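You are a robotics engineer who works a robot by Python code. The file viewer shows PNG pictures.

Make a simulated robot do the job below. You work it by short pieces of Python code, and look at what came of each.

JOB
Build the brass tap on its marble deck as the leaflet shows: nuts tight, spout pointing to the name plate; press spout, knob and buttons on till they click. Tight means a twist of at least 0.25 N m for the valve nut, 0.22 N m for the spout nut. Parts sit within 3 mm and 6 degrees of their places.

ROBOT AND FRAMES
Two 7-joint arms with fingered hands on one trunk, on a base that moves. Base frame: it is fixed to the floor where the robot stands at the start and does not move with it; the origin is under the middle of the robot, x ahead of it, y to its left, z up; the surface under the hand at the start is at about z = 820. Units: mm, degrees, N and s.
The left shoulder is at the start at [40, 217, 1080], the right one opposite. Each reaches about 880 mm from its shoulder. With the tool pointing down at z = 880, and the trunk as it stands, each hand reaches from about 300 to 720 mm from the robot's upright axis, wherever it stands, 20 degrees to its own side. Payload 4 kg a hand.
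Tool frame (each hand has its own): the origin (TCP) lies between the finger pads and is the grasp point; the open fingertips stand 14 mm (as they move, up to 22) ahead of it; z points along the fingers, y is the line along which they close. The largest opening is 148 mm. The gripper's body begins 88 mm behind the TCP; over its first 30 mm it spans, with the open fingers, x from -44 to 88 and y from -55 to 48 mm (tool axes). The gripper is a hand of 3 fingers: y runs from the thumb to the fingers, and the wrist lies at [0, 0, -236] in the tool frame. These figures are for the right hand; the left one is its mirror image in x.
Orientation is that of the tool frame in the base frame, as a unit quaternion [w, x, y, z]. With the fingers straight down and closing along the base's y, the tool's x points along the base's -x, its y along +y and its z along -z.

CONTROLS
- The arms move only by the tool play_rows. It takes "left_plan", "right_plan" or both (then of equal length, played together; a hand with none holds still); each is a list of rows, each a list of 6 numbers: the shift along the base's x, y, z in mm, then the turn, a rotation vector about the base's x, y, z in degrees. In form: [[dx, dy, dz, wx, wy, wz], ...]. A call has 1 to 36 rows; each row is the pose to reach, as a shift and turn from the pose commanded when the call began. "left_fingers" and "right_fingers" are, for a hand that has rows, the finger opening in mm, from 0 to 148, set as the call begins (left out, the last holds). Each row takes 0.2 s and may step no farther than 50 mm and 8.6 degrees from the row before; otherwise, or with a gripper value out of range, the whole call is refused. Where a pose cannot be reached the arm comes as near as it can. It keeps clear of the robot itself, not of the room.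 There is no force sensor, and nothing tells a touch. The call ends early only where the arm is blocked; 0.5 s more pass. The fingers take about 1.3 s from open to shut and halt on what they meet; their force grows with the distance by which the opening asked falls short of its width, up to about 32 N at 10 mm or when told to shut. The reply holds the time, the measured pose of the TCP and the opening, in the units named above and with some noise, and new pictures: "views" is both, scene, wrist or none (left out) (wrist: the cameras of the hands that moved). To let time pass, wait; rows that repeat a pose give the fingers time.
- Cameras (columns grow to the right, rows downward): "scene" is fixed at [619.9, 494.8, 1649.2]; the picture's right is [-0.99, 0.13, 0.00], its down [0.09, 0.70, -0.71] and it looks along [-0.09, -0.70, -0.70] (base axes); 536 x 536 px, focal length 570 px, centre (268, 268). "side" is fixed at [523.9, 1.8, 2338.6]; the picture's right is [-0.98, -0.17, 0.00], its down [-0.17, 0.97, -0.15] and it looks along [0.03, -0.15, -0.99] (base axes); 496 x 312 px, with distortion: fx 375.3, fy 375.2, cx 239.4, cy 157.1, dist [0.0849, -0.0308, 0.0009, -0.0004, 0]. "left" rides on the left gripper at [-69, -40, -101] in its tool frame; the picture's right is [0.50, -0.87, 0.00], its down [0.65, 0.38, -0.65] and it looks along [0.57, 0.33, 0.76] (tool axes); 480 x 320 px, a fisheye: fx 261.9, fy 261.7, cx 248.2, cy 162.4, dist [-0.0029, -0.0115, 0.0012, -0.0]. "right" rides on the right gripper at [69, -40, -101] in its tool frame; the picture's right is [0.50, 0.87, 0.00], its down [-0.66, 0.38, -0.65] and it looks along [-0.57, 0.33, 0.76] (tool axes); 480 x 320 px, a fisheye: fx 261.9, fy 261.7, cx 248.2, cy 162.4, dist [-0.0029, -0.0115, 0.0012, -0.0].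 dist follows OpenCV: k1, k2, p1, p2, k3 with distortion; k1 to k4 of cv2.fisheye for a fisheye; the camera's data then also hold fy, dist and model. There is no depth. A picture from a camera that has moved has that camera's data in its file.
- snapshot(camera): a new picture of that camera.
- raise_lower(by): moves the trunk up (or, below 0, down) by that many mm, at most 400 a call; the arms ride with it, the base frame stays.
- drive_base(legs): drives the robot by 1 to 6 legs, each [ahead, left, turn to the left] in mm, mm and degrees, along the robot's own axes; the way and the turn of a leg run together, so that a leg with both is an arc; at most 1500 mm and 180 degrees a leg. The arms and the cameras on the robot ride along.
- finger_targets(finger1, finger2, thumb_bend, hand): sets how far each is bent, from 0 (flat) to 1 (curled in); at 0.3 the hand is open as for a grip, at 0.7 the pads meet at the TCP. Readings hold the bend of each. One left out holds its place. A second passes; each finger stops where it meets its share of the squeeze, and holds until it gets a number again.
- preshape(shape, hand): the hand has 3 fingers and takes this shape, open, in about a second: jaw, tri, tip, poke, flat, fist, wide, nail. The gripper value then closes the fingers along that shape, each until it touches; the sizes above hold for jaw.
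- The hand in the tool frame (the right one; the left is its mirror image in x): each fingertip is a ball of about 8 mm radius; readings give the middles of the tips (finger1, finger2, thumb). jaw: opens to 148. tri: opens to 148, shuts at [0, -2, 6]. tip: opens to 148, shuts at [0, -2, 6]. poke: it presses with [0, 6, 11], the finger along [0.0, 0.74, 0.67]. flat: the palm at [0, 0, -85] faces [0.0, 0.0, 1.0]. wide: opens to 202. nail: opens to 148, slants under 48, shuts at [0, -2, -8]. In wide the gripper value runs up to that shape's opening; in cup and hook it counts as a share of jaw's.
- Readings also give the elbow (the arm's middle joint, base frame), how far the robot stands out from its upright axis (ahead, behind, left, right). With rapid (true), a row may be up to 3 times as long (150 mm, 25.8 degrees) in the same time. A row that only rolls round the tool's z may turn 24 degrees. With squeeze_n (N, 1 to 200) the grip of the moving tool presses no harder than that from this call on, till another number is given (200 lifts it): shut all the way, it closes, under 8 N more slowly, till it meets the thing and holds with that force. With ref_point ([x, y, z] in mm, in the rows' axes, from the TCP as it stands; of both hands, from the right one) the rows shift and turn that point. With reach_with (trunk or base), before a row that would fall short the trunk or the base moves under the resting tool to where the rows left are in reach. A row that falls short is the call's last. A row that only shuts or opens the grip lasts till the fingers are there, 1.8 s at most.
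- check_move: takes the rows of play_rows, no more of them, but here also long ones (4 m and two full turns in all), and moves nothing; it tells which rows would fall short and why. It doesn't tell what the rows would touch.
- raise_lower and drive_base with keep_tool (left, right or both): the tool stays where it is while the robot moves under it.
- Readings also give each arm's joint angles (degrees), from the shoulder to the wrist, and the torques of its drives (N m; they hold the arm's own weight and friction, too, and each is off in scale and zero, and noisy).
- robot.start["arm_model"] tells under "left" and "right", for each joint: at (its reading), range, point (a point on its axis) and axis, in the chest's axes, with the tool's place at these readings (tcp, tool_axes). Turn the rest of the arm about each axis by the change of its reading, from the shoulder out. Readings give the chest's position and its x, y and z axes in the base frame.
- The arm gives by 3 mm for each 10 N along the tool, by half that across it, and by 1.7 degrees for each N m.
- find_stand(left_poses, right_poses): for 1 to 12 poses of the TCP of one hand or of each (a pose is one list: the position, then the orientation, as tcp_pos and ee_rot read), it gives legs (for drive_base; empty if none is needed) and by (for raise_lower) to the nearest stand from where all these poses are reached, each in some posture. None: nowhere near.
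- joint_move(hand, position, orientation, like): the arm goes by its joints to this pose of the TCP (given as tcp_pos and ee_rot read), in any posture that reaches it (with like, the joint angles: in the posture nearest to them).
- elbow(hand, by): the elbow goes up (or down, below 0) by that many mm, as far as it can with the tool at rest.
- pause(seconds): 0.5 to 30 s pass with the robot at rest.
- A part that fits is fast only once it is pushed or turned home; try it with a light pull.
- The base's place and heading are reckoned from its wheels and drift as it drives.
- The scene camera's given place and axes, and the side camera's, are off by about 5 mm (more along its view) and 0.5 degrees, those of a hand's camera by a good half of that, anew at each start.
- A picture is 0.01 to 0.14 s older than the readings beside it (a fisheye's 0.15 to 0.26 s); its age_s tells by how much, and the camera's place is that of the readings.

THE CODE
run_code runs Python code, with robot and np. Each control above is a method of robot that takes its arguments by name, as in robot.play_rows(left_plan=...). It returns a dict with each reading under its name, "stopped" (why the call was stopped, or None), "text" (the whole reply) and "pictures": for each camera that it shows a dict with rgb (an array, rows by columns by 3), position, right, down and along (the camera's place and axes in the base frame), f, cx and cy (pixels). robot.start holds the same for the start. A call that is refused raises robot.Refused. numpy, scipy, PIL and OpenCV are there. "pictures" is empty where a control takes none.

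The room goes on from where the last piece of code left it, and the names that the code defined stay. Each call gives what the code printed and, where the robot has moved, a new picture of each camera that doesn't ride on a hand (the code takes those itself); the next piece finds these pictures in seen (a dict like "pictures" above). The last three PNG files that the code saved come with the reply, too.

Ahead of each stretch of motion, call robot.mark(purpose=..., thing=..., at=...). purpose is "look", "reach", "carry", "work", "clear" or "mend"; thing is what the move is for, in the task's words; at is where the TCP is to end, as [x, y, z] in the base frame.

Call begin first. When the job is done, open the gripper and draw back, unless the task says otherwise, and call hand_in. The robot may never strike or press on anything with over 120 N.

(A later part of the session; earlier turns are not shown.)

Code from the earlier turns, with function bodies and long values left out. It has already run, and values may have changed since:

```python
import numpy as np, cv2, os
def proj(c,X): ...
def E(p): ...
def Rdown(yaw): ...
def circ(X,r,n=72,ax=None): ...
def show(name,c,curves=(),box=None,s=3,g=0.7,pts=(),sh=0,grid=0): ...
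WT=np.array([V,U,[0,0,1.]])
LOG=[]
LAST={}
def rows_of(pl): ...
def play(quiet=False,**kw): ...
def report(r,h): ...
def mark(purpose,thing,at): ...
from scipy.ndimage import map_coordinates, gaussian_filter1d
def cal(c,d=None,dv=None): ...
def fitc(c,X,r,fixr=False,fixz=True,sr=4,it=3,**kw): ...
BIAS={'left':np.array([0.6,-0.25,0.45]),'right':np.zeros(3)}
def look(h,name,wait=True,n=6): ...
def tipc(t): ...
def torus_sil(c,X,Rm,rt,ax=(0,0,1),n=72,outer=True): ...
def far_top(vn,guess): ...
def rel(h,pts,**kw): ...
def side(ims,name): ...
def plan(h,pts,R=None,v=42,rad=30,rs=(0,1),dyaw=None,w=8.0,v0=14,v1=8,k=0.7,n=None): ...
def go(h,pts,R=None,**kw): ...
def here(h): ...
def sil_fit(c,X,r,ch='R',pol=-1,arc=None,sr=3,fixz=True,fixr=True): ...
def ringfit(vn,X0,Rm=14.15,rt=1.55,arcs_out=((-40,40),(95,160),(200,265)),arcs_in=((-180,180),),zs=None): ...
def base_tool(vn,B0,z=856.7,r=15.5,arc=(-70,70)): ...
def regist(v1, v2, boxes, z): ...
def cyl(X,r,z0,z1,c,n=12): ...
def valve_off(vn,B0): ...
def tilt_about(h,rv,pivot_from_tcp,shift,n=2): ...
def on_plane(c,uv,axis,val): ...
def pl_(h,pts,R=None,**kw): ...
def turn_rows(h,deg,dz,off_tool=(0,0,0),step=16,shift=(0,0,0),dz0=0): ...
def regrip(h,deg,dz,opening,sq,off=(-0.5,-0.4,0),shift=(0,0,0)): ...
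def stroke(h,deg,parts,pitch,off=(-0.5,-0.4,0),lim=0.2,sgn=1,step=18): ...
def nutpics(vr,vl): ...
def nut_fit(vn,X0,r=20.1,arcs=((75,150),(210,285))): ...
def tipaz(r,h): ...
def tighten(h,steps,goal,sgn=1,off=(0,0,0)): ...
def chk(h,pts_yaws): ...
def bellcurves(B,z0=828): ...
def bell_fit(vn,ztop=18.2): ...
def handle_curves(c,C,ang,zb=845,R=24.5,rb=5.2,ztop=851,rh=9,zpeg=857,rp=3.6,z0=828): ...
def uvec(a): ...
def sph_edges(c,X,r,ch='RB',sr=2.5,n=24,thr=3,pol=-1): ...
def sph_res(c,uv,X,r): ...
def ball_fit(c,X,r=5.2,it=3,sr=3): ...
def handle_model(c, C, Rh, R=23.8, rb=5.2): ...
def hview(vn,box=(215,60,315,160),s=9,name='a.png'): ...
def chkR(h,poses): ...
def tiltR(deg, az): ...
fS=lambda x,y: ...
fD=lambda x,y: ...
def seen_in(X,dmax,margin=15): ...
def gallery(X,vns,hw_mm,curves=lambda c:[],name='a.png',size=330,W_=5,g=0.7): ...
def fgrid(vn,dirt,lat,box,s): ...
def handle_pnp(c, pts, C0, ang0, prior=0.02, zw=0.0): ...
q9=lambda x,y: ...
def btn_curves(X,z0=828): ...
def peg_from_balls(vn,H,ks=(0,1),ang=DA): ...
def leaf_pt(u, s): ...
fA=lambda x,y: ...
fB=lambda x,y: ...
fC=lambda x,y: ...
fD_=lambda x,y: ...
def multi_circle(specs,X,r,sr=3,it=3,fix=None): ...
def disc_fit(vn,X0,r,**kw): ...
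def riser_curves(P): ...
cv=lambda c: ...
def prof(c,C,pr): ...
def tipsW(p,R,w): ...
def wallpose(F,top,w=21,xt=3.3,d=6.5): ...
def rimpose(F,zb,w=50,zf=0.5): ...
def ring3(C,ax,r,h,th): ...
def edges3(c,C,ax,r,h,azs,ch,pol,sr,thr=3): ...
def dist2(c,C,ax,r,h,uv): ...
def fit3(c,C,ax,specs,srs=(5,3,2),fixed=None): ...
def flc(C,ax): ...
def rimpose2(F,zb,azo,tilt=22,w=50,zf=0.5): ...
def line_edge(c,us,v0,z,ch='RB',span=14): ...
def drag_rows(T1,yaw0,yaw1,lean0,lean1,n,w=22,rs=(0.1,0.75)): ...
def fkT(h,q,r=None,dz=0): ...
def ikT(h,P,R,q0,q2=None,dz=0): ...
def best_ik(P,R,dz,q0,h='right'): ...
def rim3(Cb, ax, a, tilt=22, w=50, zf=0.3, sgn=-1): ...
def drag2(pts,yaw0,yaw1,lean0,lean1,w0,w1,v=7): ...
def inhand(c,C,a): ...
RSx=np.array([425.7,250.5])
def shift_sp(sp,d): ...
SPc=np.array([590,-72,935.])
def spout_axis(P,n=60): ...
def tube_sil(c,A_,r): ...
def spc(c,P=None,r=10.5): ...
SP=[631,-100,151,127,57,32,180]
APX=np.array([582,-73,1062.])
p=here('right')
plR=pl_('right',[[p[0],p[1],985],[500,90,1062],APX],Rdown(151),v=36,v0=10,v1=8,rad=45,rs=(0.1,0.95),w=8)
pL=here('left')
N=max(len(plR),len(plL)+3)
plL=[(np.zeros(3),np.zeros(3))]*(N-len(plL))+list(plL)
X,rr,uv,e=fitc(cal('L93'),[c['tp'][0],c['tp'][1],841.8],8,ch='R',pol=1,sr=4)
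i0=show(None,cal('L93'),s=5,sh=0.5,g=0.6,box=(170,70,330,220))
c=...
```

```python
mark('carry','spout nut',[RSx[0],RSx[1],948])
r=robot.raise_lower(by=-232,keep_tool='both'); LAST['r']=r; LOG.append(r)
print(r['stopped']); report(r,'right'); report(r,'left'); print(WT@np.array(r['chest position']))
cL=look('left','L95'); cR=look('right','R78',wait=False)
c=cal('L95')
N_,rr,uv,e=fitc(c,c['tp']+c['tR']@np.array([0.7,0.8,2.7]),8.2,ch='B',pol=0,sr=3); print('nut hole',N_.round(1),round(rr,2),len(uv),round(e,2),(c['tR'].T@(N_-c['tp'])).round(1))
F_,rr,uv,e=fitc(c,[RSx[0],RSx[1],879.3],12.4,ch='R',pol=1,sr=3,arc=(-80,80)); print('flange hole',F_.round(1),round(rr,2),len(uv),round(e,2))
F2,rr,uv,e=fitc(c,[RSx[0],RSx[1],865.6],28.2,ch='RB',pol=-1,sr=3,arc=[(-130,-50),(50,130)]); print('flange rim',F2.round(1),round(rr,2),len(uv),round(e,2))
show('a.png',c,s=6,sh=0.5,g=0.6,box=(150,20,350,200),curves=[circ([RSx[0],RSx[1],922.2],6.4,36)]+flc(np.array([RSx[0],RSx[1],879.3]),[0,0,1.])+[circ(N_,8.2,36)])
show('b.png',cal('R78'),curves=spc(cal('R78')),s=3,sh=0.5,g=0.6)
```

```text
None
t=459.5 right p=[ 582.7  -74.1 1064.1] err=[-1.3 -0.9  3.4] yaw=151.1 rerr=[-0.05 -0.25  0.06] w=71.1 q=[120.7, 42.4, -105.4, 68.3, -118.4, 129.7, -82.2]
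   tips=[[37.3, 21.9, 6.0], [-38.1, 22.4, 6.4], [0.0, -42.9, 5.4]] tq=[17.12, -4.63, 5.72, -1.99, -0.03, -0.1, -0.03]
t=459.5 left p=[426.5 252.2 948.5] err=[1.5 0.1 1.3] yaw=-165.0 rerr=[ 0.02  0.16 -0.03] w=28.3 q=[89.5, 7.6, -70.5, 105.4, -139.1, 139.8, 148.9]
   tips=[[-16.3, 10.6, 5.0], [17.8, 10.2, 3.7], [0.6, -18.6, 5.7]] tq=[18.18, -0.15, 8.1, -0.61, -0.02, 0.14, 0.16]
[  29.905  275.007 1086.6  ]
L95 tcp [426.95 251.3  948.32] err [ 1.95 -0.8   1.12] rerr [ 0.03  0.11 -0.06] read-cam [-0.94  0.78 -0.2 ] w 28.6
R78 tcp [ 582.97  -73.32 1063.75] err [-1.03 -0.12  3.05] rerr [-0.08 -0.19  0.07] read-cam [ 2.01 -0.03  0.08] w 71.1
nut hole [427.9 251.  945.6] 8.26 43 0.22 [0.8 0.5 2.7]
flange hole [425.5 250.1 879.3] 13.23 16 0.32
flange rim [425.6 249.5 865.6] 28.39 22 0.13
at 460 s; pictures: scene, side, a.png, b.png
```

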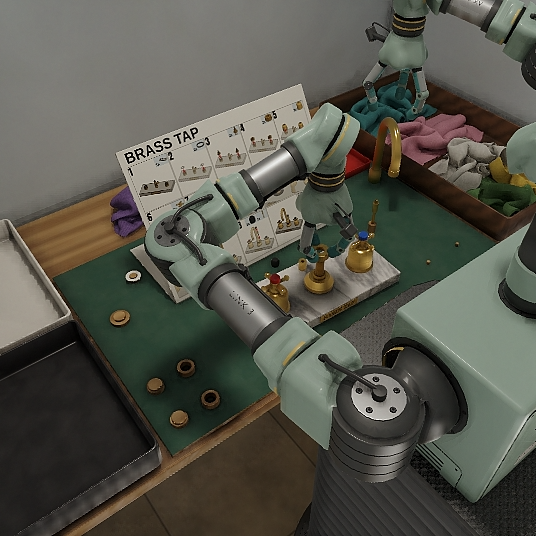

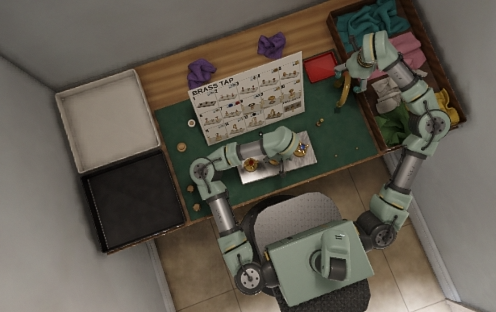

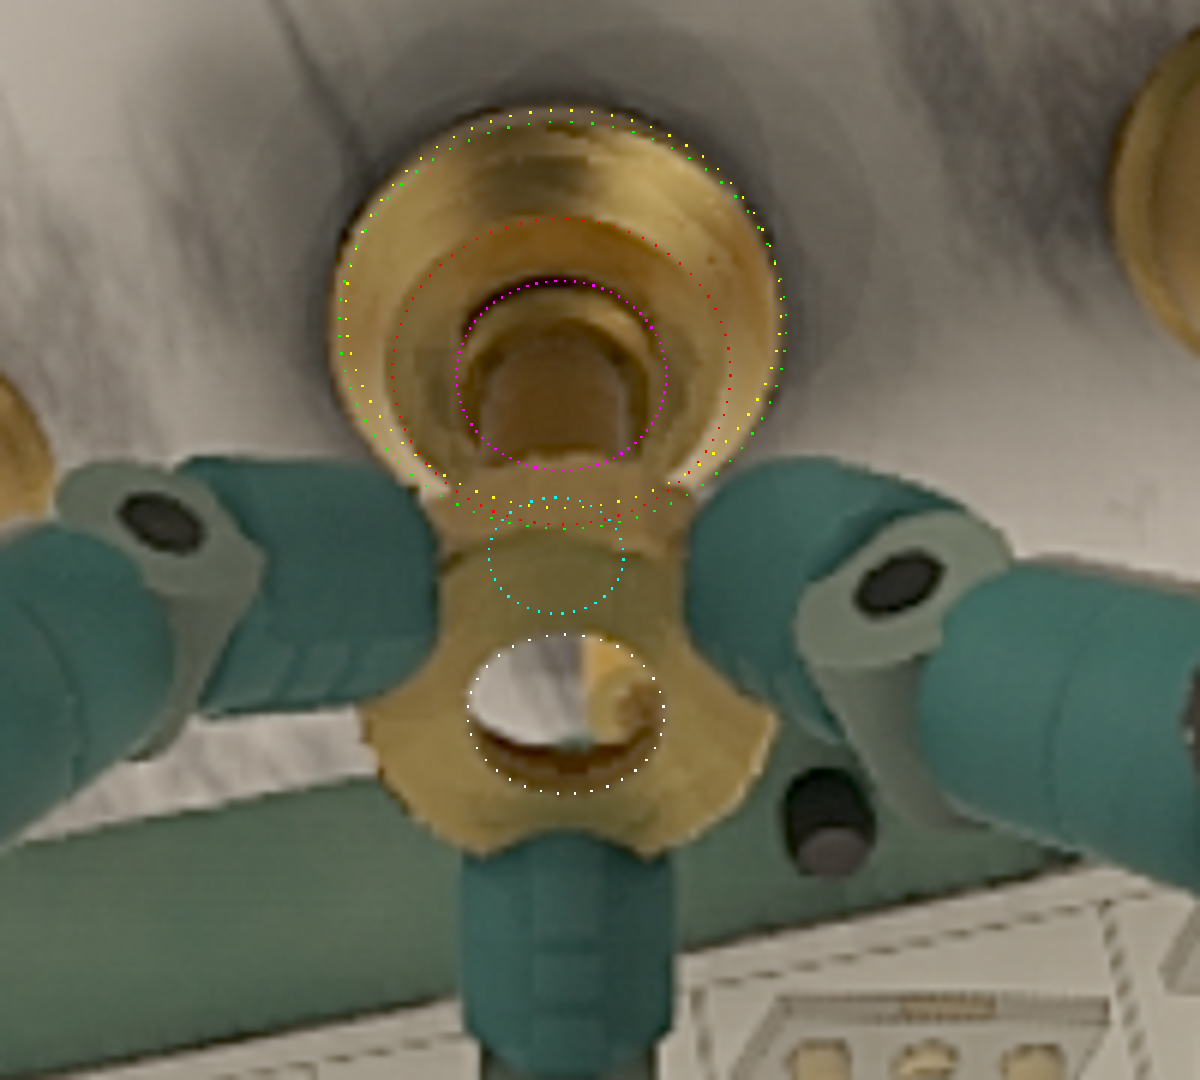

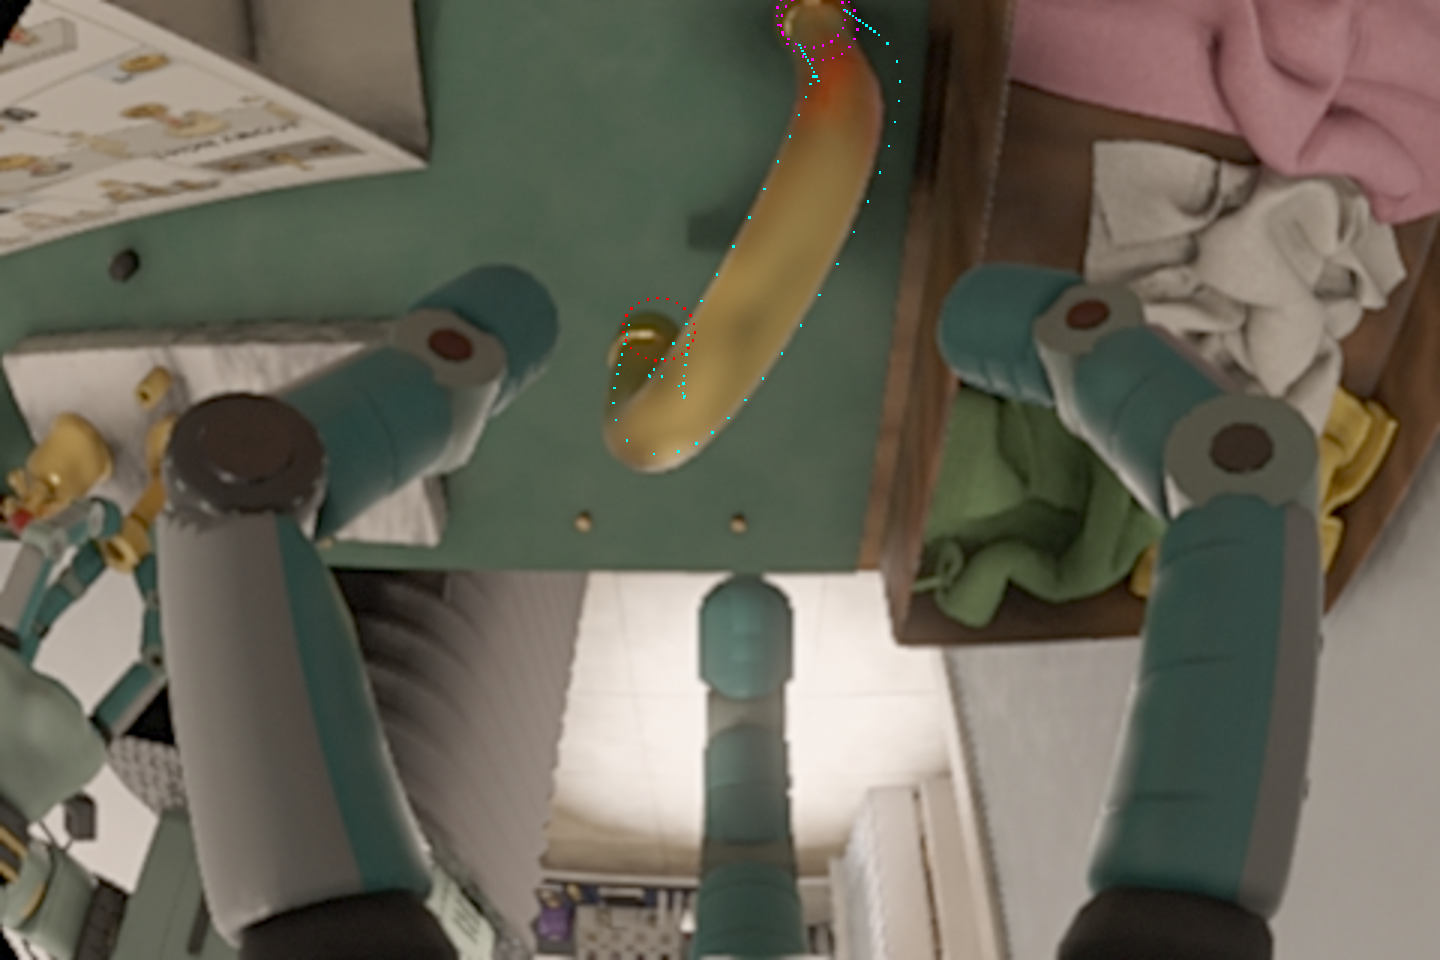

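```python
r=rel('left',[[-2.2,-1.0,-5],[-2.2,-1.0,-18.5]],v=7,v0=4,v1=3,rad=2,squeeze_n=14)
c=look('left','L96'); c=cal('L96')
N_,rr,uv,e=fitc(c,c['tp']+c['tR']@np.array([0.7,0.6,2.7]),8.2,ch='R',pol=1,sr=3); print('nut hole',N_.round(1),round(rr,2),len(uv),round(e,2),(c['tR'].T@(N_-c['tp'])).round(1))
F2,rr,uv,e=fitc(c,[RSx[0],RSx[1],865.6],28.2,ch='RB',pol=-1,sr=3,arc=[(-110,-50),(50,110)]); print('flange rim',F2.round(1),round(rr,2),len(uv),round(e,2))
show('a.png',c,s=9,sh=0.5,g=0.6,box=(190,50,310,180),curves=[circ([RSx[0],RSx[1],922.2],6.4,36)]+flc(np.array([RSx[0],RSx[1],879.3]),[0,0,1.])[2:]+[circ(N_,8.2,36)])
```

```text
t=461.1 left p=[424.6 251.3 929.5] err=[1.8 0.2 0.8] yaw=-165.0 rerr=[ 0.02  0.16 -0.03] w=28.6 q=[87.2, 7.7, -71.4, 106.7, -140.5, 138.6, 150.3]
   tips=[[-17.1, 9.7, 4.3], [16.5, 10.3, 4.1], [0.6, -18.6, 5.7]] tq=[17.35, 0.33, 7.6, -0.03, -0.1, 0.01, 0.21]
L96 tcp [425.31 251.03 929.58] err [ 2.51 -0.07  0.88] rerr [ 0.06  0.11 -0.11] read-cam [-1.37 -0.23 -0.3 ] w 28.6
nut hole [426.2 250.9 926.9] 8.2 42 0.16 [0.8 0.4 2.7]
flange rim [426.4 250.  865.6] 28.47 14 0.1
at 462 s; pictures: scene, side, a.png
```

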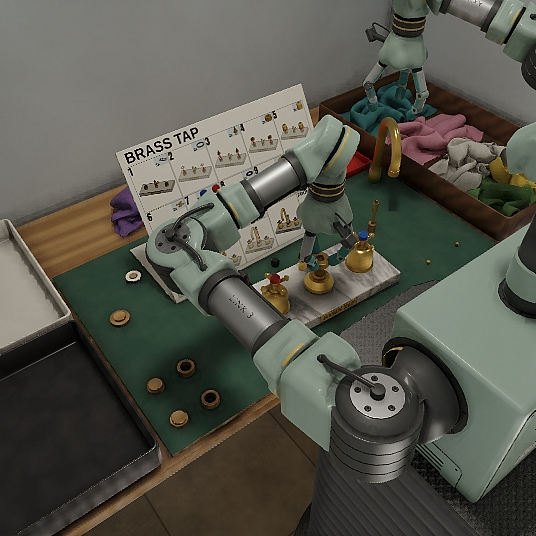

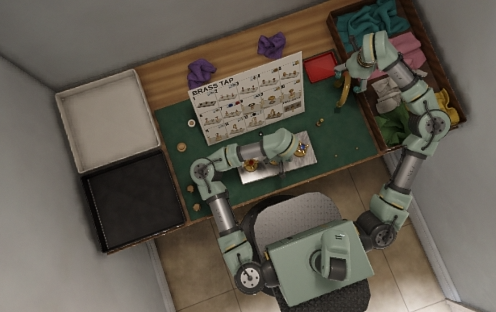

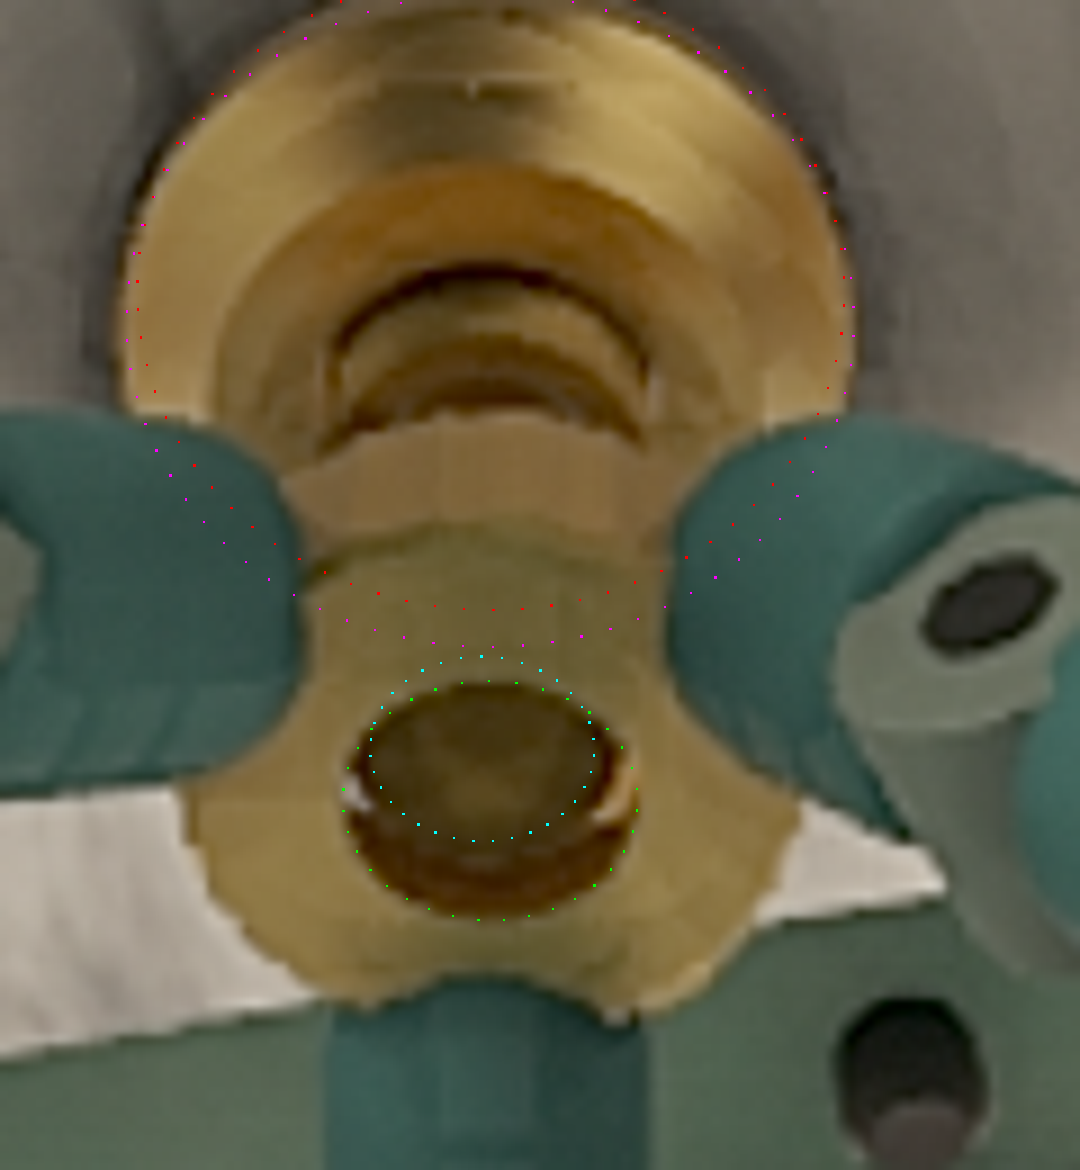

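```python
mark('carry','spout nut',[RSx[0],RSx[1],902])
r=rel('left',[[0.3,-0.6,-2],[0.3,-0.6,-27.5]],v=5,v0=3,v1=3,rad=1,squeeze_n=12)
c=look('left','L97'); c=cal('L97'); print(LAST['r']['left_joint torques'],c['tips'])
N_,rr,uv,e=fitc(c,c['tp']+c['tR']@np.array([0.7,0.6,2.7]),8.2,ch='R',pol=1,sr=3,arc=(-80,80),fixr=True); print('nut hole',N_.round(1),round(rr,2),len(uv),round(e,2),(c['tR'].T@(N_-c['tp'])).round(1))
F2,rr,uv,e=fitc(c,[RSx[0],RSx[1],865.6],28.2,ch='RB',pol=-1,sr=3,arc=[(-60,-30),(30,60)],fixr=True); print('flange rim',F2.round(1),round(rr,2),len(uv),round(e,2))
show('a.png',c,s=8,sh=0.5,g=0.6,box=(180,60,320,210),curves=[circ([RSx[0],RSx[1],922.2],6.4,36)]+flc(np.array([RSx[0],RSx[1],879.3]),[0,0,1.])[1:]+[circ(N_,8.2,36)])
```

```text
t=463.5 left p=[423.2 250.7 901.4] err=[0.1 0.2 0.2] yaw=-165.0 rerr=[ 0.02  0.16 -0.03] w=27.7 q=[84.0, 8.0, -73.0, 107.7, -142.5, 136.5, 151.5]
   tips=[[-16.6, 9.7, 4.2], [18.3, 10.1, 4.6], [0.6, -18.6, 5.7]] tq=[17.28, 0.05, 7.79, 0.0, 0.03, 0.13, 0.16]
L97 tcp [425.13 250.13 902.04] err [ 2.03 -0.37  0.84] rerr [ 0.01  0.17 -0.04] read-cam [-2.92  0.04 -1.39] w 28.0
[17.82, -1.0, 7.79, -0.17, -0.13, -0.11, 0.13] [[-16.6   9.7   4.2]
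 [ 17.   10.4   4.1]
 [  0.6 -18.6   5.7]]
nut hole [425.6 251.4 899.3] 8.2 6 0.46 [ 0.8 -1.1  2.7]
flange rim [425.8 249.9 865.6] 28.2 10 0.15
at 464 s; pictures: scene, side, a.png
```

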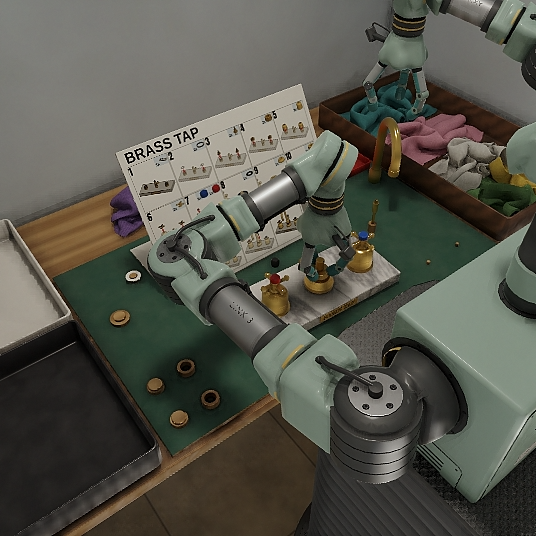

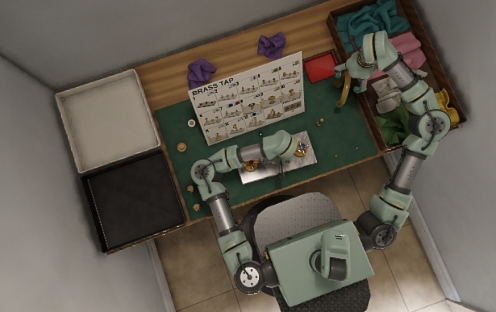

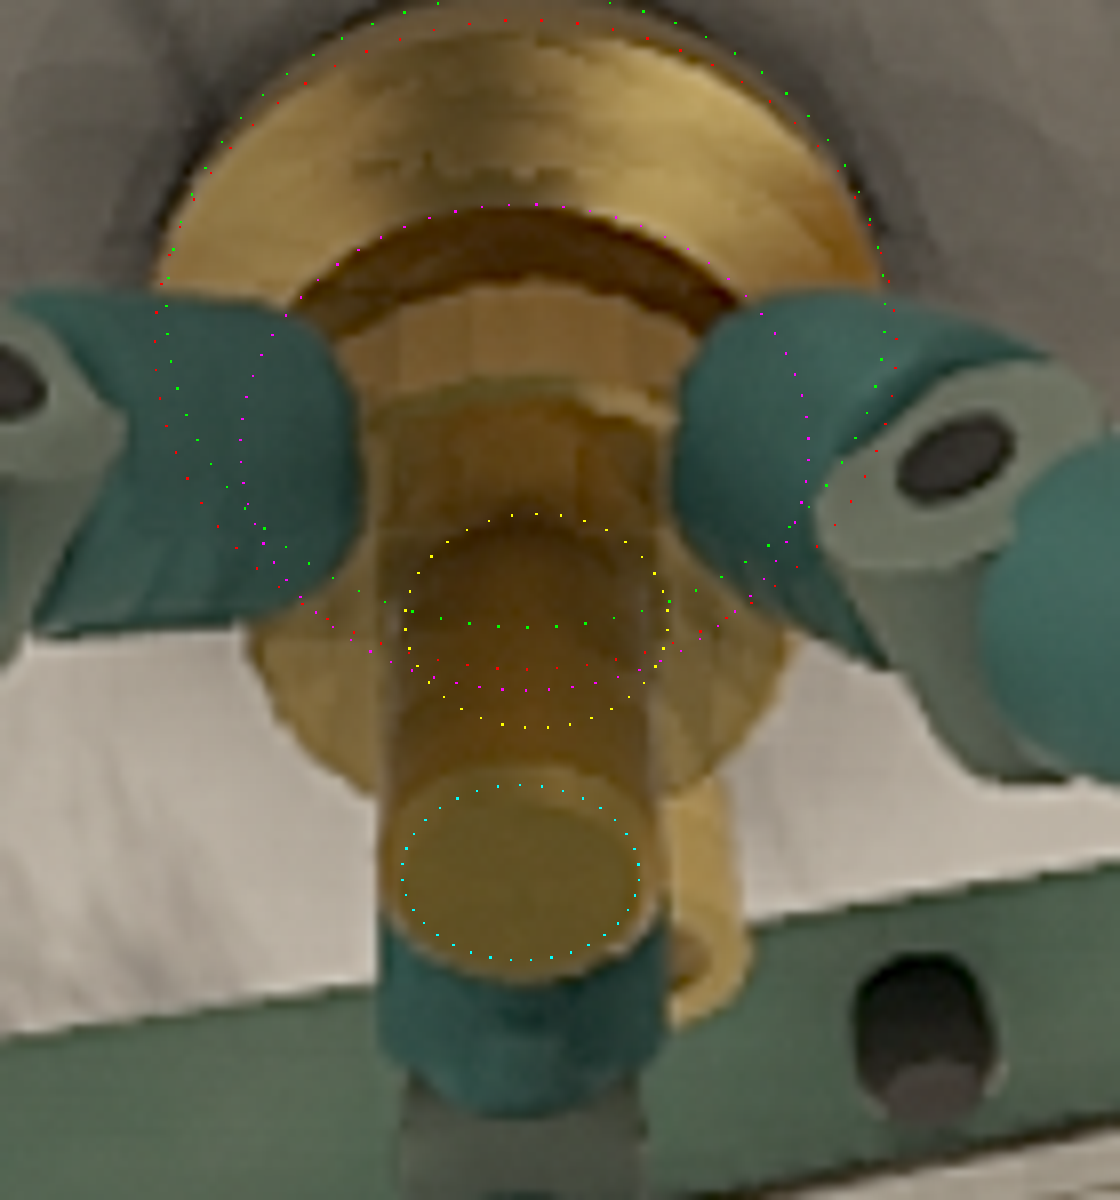

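```python
for i in range(3):
    r=play(left=[(np.array([0,0,-2.0]),np.zeros(3))],squeeze_n=12)
    if r['left_joint torques'][0]<16.3: break
c=look('left','L98'); print(LAST['r']['left_joint torques'],c['tips'])
show('a.png',cal('L98'),s=8,sh=0.5,g=0.6,box=(180,60,320,210),curves=[circ([RSx[0],RSx[1],922.2],6.4,36)]+flc(np.array([RSx[0],RSx[1],879.3]),[0,0,1.])[1:])
```

```text
t=464.5 left p=[423.5 250.6 900.9] err=[0.4 0.1 1.7] yaw=-165.0 rerr=[ 0.02  0.16 -0.03] w=28.1 q=[84.0, 8.0, -73.1, 107.5, -142.5, 136.4, 151.4]
   tips=[[-16.6, 9.7, 4.2], [17.0, 10.4, 4.1], [0.6, -18.6, 5.7]] tq=[16.0, -0.68, 6.81, -0.11, -0.28, -0.28, 0.17]
L98 tcp [424.83 250.69 901.26] err [1.73 0.19 2.06] rerr [-0.01  0.05 -0.01] read-cam [-2.05  1.76 -1.11] w 28.2
[16.16, -0.64, 6.67, -0.22, -0.24, -0.23, 0.13] [[-16.6   9.7   4.2]
 [ 17.   10.4   4.1]
 [  0.6 -18.6   5.7]]
at 465 s; pictures: scene, side, a.png
```

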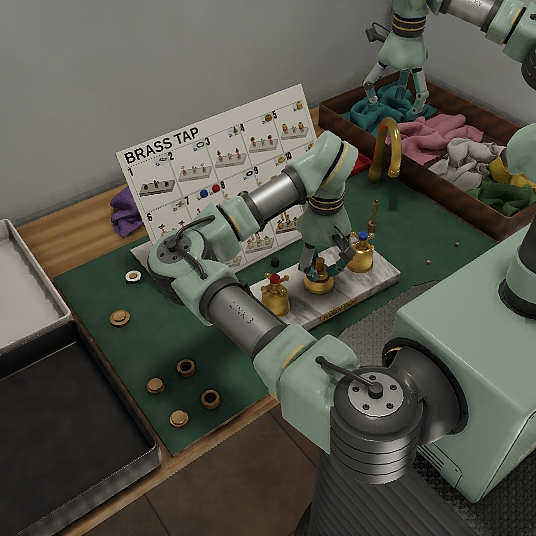

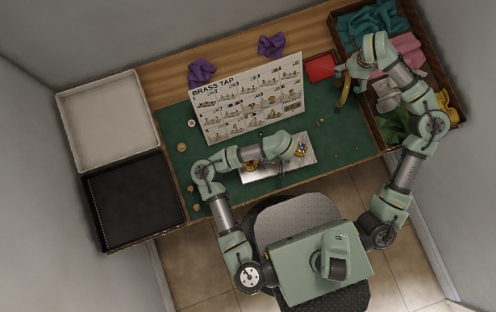

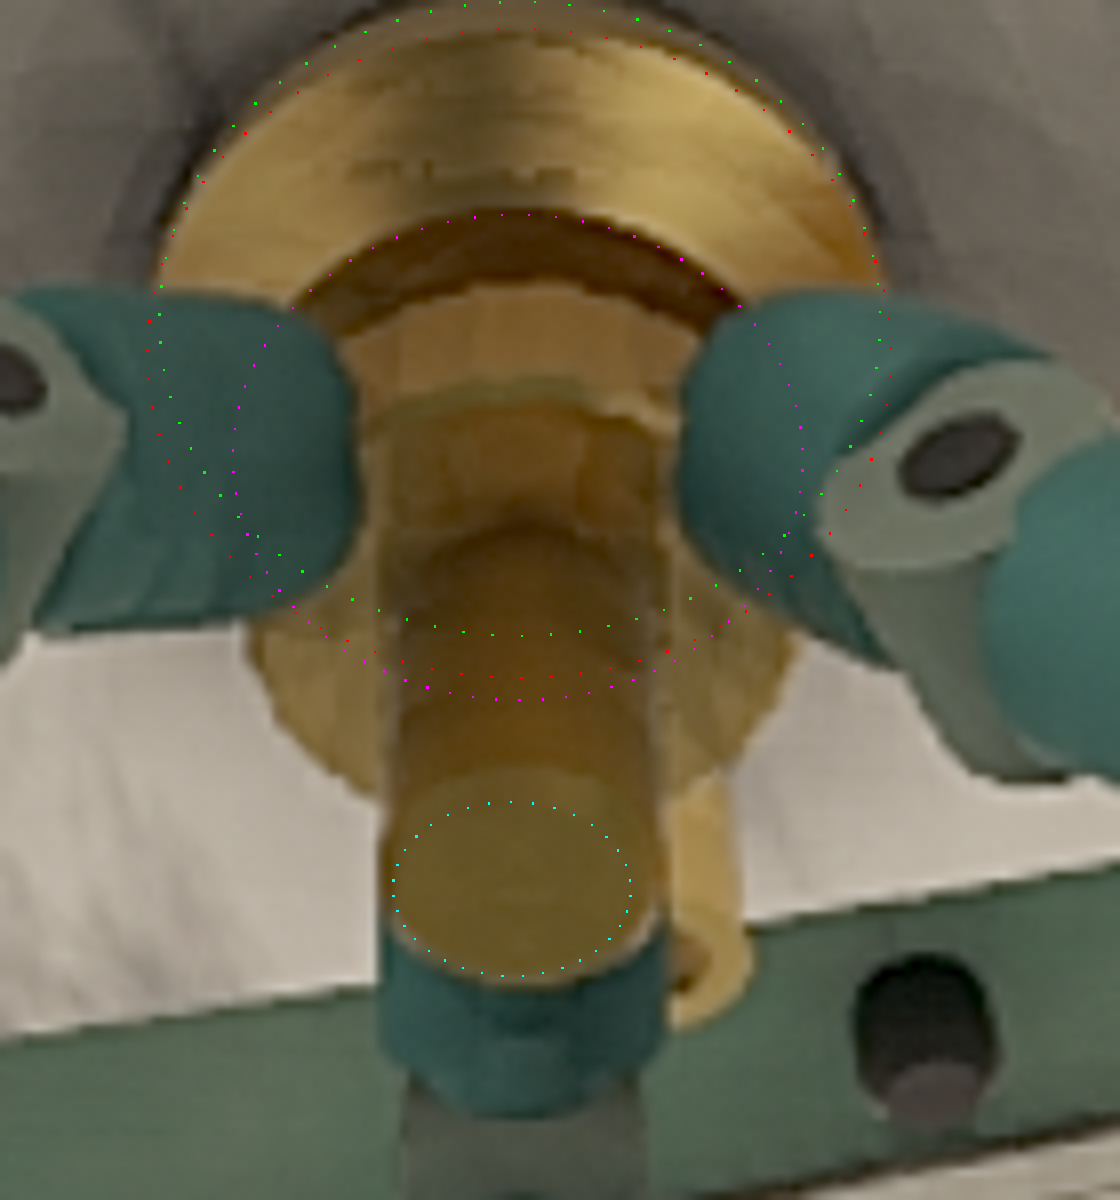

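```python
def strokeL(deg,parts,pitch,off=(0.7,0.5,0),lim=0.16,step=18,sq=12,z0=0.16):
    for i in range(parts):
        r=play(left=turn_rows('left',-deg/parts,-pitch*deg/parts/360,off,step=step),rapid=True,squeeze_n=sq)
        if abs(r['left_joint torques'][6]-z0)>lim or r['stopped']: break
    return r
def nutz(vn):
    # height of riser end and flange edge in the tool frame, from this picture
    c=cal(vn); out=[]
    for z in (921,924):
        X,rr,uv,e=fitc(c,[RSx[0],RSx[1],z],6.4,ch='G',pol=0,sr=3,fixr=True); out.append((c['tR'].T@(X-c['tp'])).round(1))
    return out
mark('work','spout nut',[RSx[0],RSx[1],900])
r=strokeL(310,2,1.8)
c=look('left','L99'); print(LAST['r']['left_joint torques'],c['tips'])
i98=show(None,cal('L98'),s=6,sh=0.5,g=0.6,box=(180,60,320,210))
i99=show(None,cal('L99'),s=6,sh=0.5,g=0.6,box=(180,60,320,210),curves=[circ([RSx[0],RSx[1],922.2],6.4,36)]+flc(np.array([RSx[0],RSx[1],879.3]),[0,0,1.])[1:3])
side([i98,i99],'a.png')
```

```text
t=467.4 left p=[426.3 250.  901.5] err=[ 1.5 -0.2  3.1] yaw=39.9 rerr=[ 0.32  0.03 -0.14] w=28.1 q=[99.7, 9.9, -91.8, 107.1, -114.5, 105.6, 12.7]
   tips=[[-16.6, 10.5, 5.1], [17.2, 10.7, 5.4], [0.6, -18.6, 5.7]] tq=[16.86, 0.98, 7.24, -0.81, -0.19, -0.34, 0.12]
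t=469.7 left p=[424.6 250.3 898.5] err=[1.4 0.5 0.8] yaw=-115.3 rerr=[ 0.15  0.05 -0.28] w=28.1 q=[109.2, 8.6, -103.1, 107.4, -101.1, 89.7, -137.7]
   tips=[[-16.6, 9.7, 5.1], [17.7, 9.6, 4.7], [0.6, -18.6, 5.7]] tq=[15.83, 1.29, 6.86, -2.28, -0.1, -0.31, 0.13]
L99 tcp [424.98 250.11 899.05] err [1.82 0.34 1.4 ] rerr [ 0.17  0.04 -0.21] read-cam [-0.69 -0.5  -0.92] w 28.1
[15.76, 1.17, 6.9, -1.9, -0.2, -0.28, 0.13] [[-16.6   9.7   5.1]
 [ 17.7   9.6   4.7]
 [  0.6 -18.6   5.7]]
at 470 s; pictures: scene, side, a.png
```

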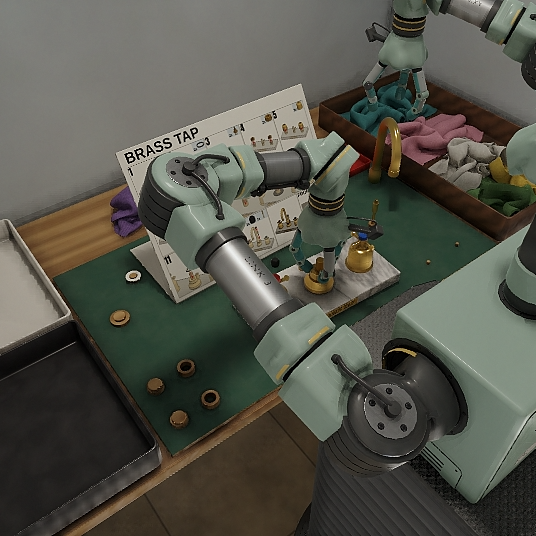

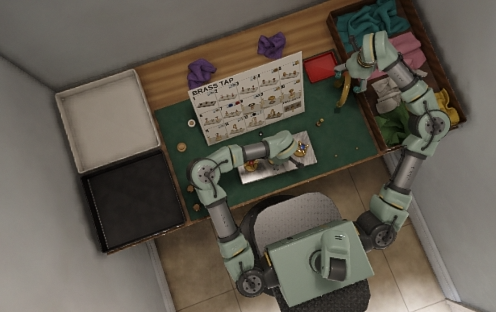

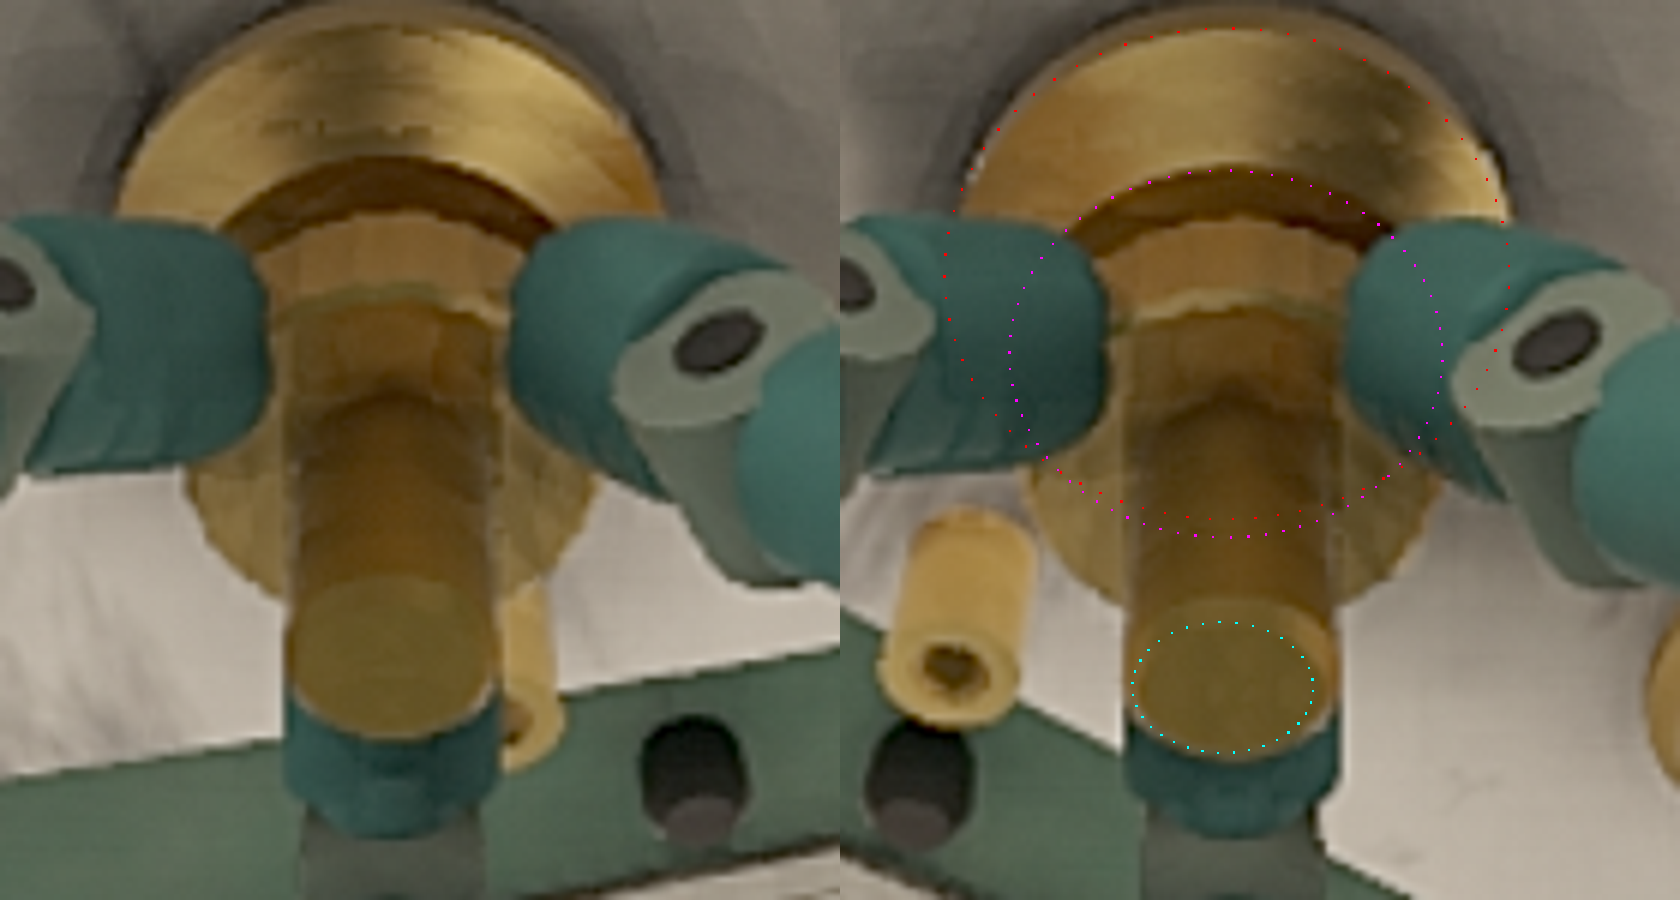

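```python
mark('work','spout nut',[RSx[0],RSx[1],897])
r=regrip('left',300,0.0,41,10,off=(0.7,0.5,0))
r=strokeL(310,2,2.1,sq=10)
c=look('left','L100'); print(LAST['r']['left_joint torques'],c['tips'])
i100=show(None,cal('L100'),s=6,sh=0.5,g=0.6,box=(180,60,320,210),curves=[circ([RSx[0],RSx[1],922.2],6.4,36)]+flc(np.array([RSx[0],RSx[1],879.3]),[0,0,1.])[1:3])
side([i99,i100],'a.png')
```

```text
t=476.1 left p=[425.  251.1 896.3] err=[ 1.9  0.5 -1.4] yaw=-175.0 rerr=[ 0.03  0.16 -0.03] w=31.2 q=[85.2, 8.5, -75.3, 107.7, -138.9, 132.2, 144.5]
   tips=[[-18.5, 10.6, 5.8], [19.8, 11.4, 4.9], [0.1, -22.1, 5.9]] tq=[18.07, 0.08, 8.41, 0.16, -0.09, 0.07, 0.15]
t=478.5 left p=[425.7 251.5 896.7] err=[ 0.9  1.4 -0. ] yaw=30.1 rerr=[0.16 0.   0.09] w=31.7 q=[99.8, 10.0, -92.7, 107.4, -114.2, 104.4, 3.6]
   tips=[[-19.2, 12.5, 5.3], [21.2, 11.6, 4.8], [-0.6, -21.6, 5.1]] tq=[18.42, 1.73, 9.23, -1.54, -0.74, -0.33, 0.18]
t=481.3 left p=[423.5 250.7 895.4] err=[ 0.4  0.8 -0.4] yaw=-124.9 rerr=[ 0.25 -0.03  0.09] w=31.6 q=[109.5, 8.5, -104.2, 107.7, -100.5, 88.2, -146.6]
   tips=[[-19.4, 11.0, 5.6], [18.6, 12.0, 4.9], [-0.2, -22.8, 4.9]] tq=[17.68, 1.69, 8.67, -1.92, 0.12, 0.06, 0.16]
L100 tcp [425.14 250.49 896.24] err [2.05 0.58 0.4 ] rerr [ 0.22 -0.05  0.17] read-cam [-2.63 -0.36 -1.4 ] w 31.6
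[17.82, 1.83, 8.4, -1.85, 0.16, 0.08, 0.13] [[-19.4  11.    5.6]
 [ 18.6  12.    4.9]
 [ -0.2 -22.8   4.9]]
at 482 s; pictures: scene, side, a.png
```

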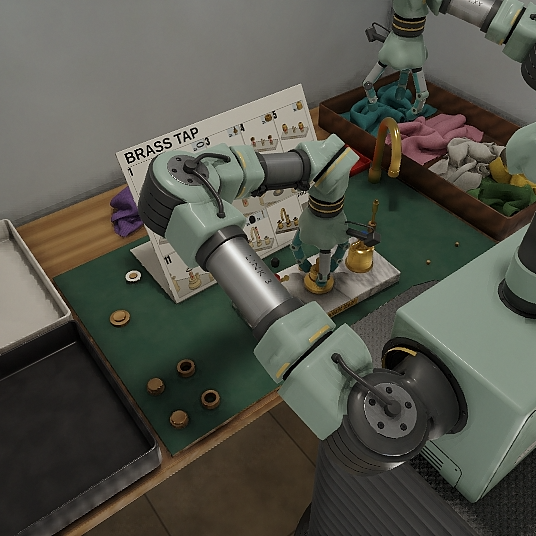

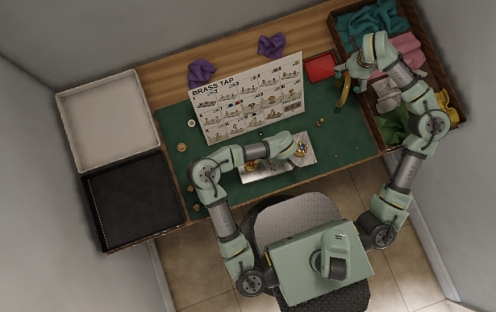

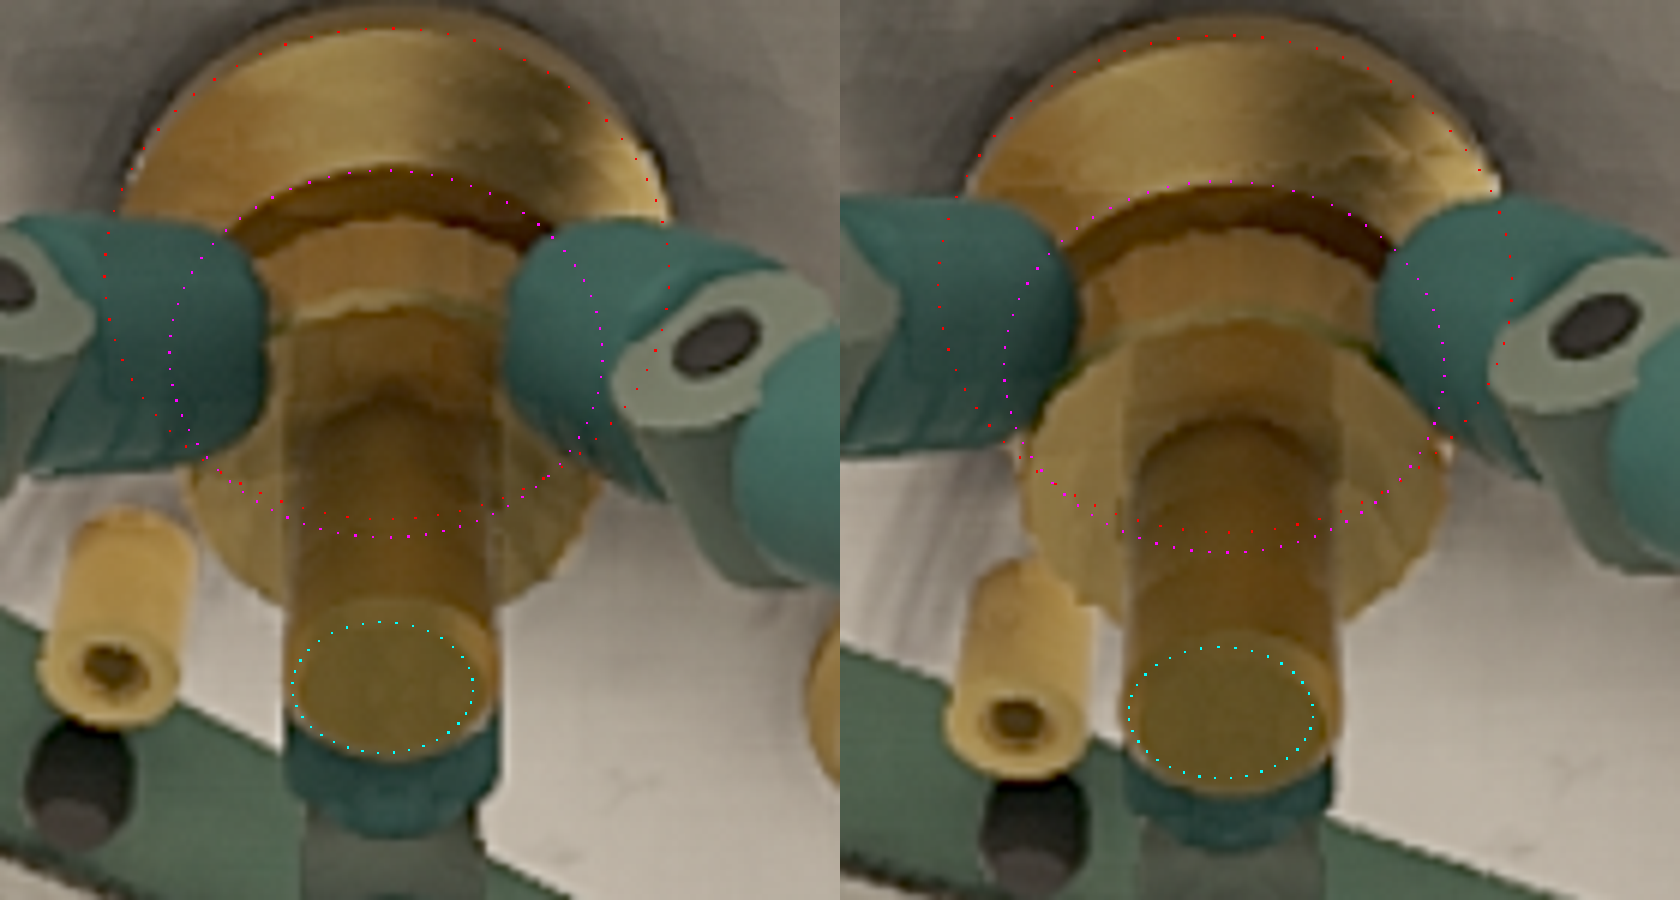

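```python
def nutgap(vn):
    c=cal(vn); o=c['position']
    T,rr,uv,e=fitc(c,[RSx[0],RSx[1],922.2],6.9,ch='RB',pol=-1,sr=4,arc=(110,250),fixr=True)
    ax=T[:2]; a0=np.arctan2(o[1]-ax[1],o[0]-ax[0]); e_=np.array([np.cos(a0),np.sin(a0),0])
    img=np.asarray(c['rgb'],float)
    # profile along the line of the axis in the picture, as height on the nut's near wall
    zs=np.arange(868,906,0.1); out=[]
    P=np.array([[ax[0],ax[1],z] for z in zs])+17.5*e_
    t=np.array([-e_[1],e_[0],0]); pr=0
    for k in np.linspace(-3,3,7):
        uv_=proj(c,P+k*t-e_*(k*k/35))-0.5; pr=pr+map_coordinates(img@np.array([.5,.5,0]),[uv_[:,1],uv_[:,0]],order=1)/7
    g=gaussian_filter1d(pr,5,order=1); i=np.argmin(g[:120]); j=i+np.argmax(g[i:i+160])
    return T.round(1),len(uv),zs[i].round(1),zs[j].round(1)
for vn in ['L97','L98','L99','L100']: print(vn,nutgap(vn))
c=cal('L100'); o=c['position']; print('flange edge maps to',879.3-2.5*(o[2]-879.3)/(np.linalg.norm(o[:2]-RSx)-20))
```

```text
L97 (array([426.9, 250.2, 922.2]), 19, np.float64(871.2), np.float64(883.6))
L98 (array([426.2, 251. , 922.2]), 17, np.float64(871.6), np.float64(883.8))
L99 (array([425.5, 251.2, 922.2]), 19, np.float64(871.8), np.float64(883.3))
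L100 (array([426.7, 251.7, 922.2]), 19, np.float64(871.5), np.float64(880.5))
flange edge maps to 873.9944548870034
at 482 s; pictures: none, as the robot has not moved
```

```python
mark('work','spout nut',[RSx[0],RSx[1],895])
r=regrip('left',315,0.8,41,10,off=(0.7,0.5,0))
r=strokeL(315,2,1.85,sq=10)
c=look('left','L101'); print(LAST['r']['left_joint torques'],c['tips'],nutgap('L101'))
i101=show(None,cal('L101'),s=6,sh=0.5,g=0.6,box=(180,60,320,210),curves=[circ([RSx[0],RSx[1],922.2],6.4,36)]+flc(np.array([RSx[0],RSx[1],879.3]),[0,0,1.])[1:3])
side([i100,i101],'a.png')
```

```text
t=487.2 left p=[422.7 249.9 897.2] err=[-0.4 -0.7  0.6] yaw=-170.1 rerr=[-0.13  0.19 -0.06] w=31.3 q=[85.3, 8.5, -75.3, 107.8, -138.8, 132.0, 149.7]
   tips=[[-20.1, 11.0, 5.7], [19.5, 13.2, 6.2], [0.4, -24.3, 5.7]] tq=[17.65, -0.05, 7.87, 0.39, 0.0, 0.14, 0.18]
t=489.6 left p=[424.8 251.1 897.4] err=[0.  1.  1.6] yaw=32.6 rerr=[0.4  0.09 0.09] w=30.4 q=[100.3, 9.8, -93.1, 107.3, -113.4, 103.9, 6.3]
   tips=[[-18.9, 11.4, 5.8], [20.0, 12.2, 6.8], [-0.7, -23.3, 6.4]] tq=[18.21, 0.53, 8.0, -1.94, -0.42, -0.29, 0.1]
t=492.0 left p=[425.  251.  895.6] err=[1.9 1.1 0.6] yaw=-125.0 rerr=[ 0.29 -0.18 -0.02] w=30.4 q=[110.0, 8.4, -104.5, 107.8, -100.2, 87.8, -146.6]
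   tips=[[-18.7, 10.6, 4.5], [20.0, 12.2, 6.8], [-0.7, -23.3, 6.4]] tq=[17.14, 1.51, 7.96, -1.34, 0.32, -0.16, 0.09]
L101 tcp [425.2  250.48 896.6 ] err [2.1  0.56 1.58] rerr [ 0.3  -0.2   0.01] read-cam [-0.45  0.28 -1.67] w 30.4
[16.06, 1.51, 7.73, -1.34, 0.32, 0.09, 0.16] [[-18.7  10.6   4.5]
 [ 20.   12.2   6.8]
 [ -0.7 -23.3   6.4]] (array([427.1, 251.4, 922.2]), 18, np.float64(871.3), np.float64(879.2))
at 492 s; pictures: scene, side, a.png
```

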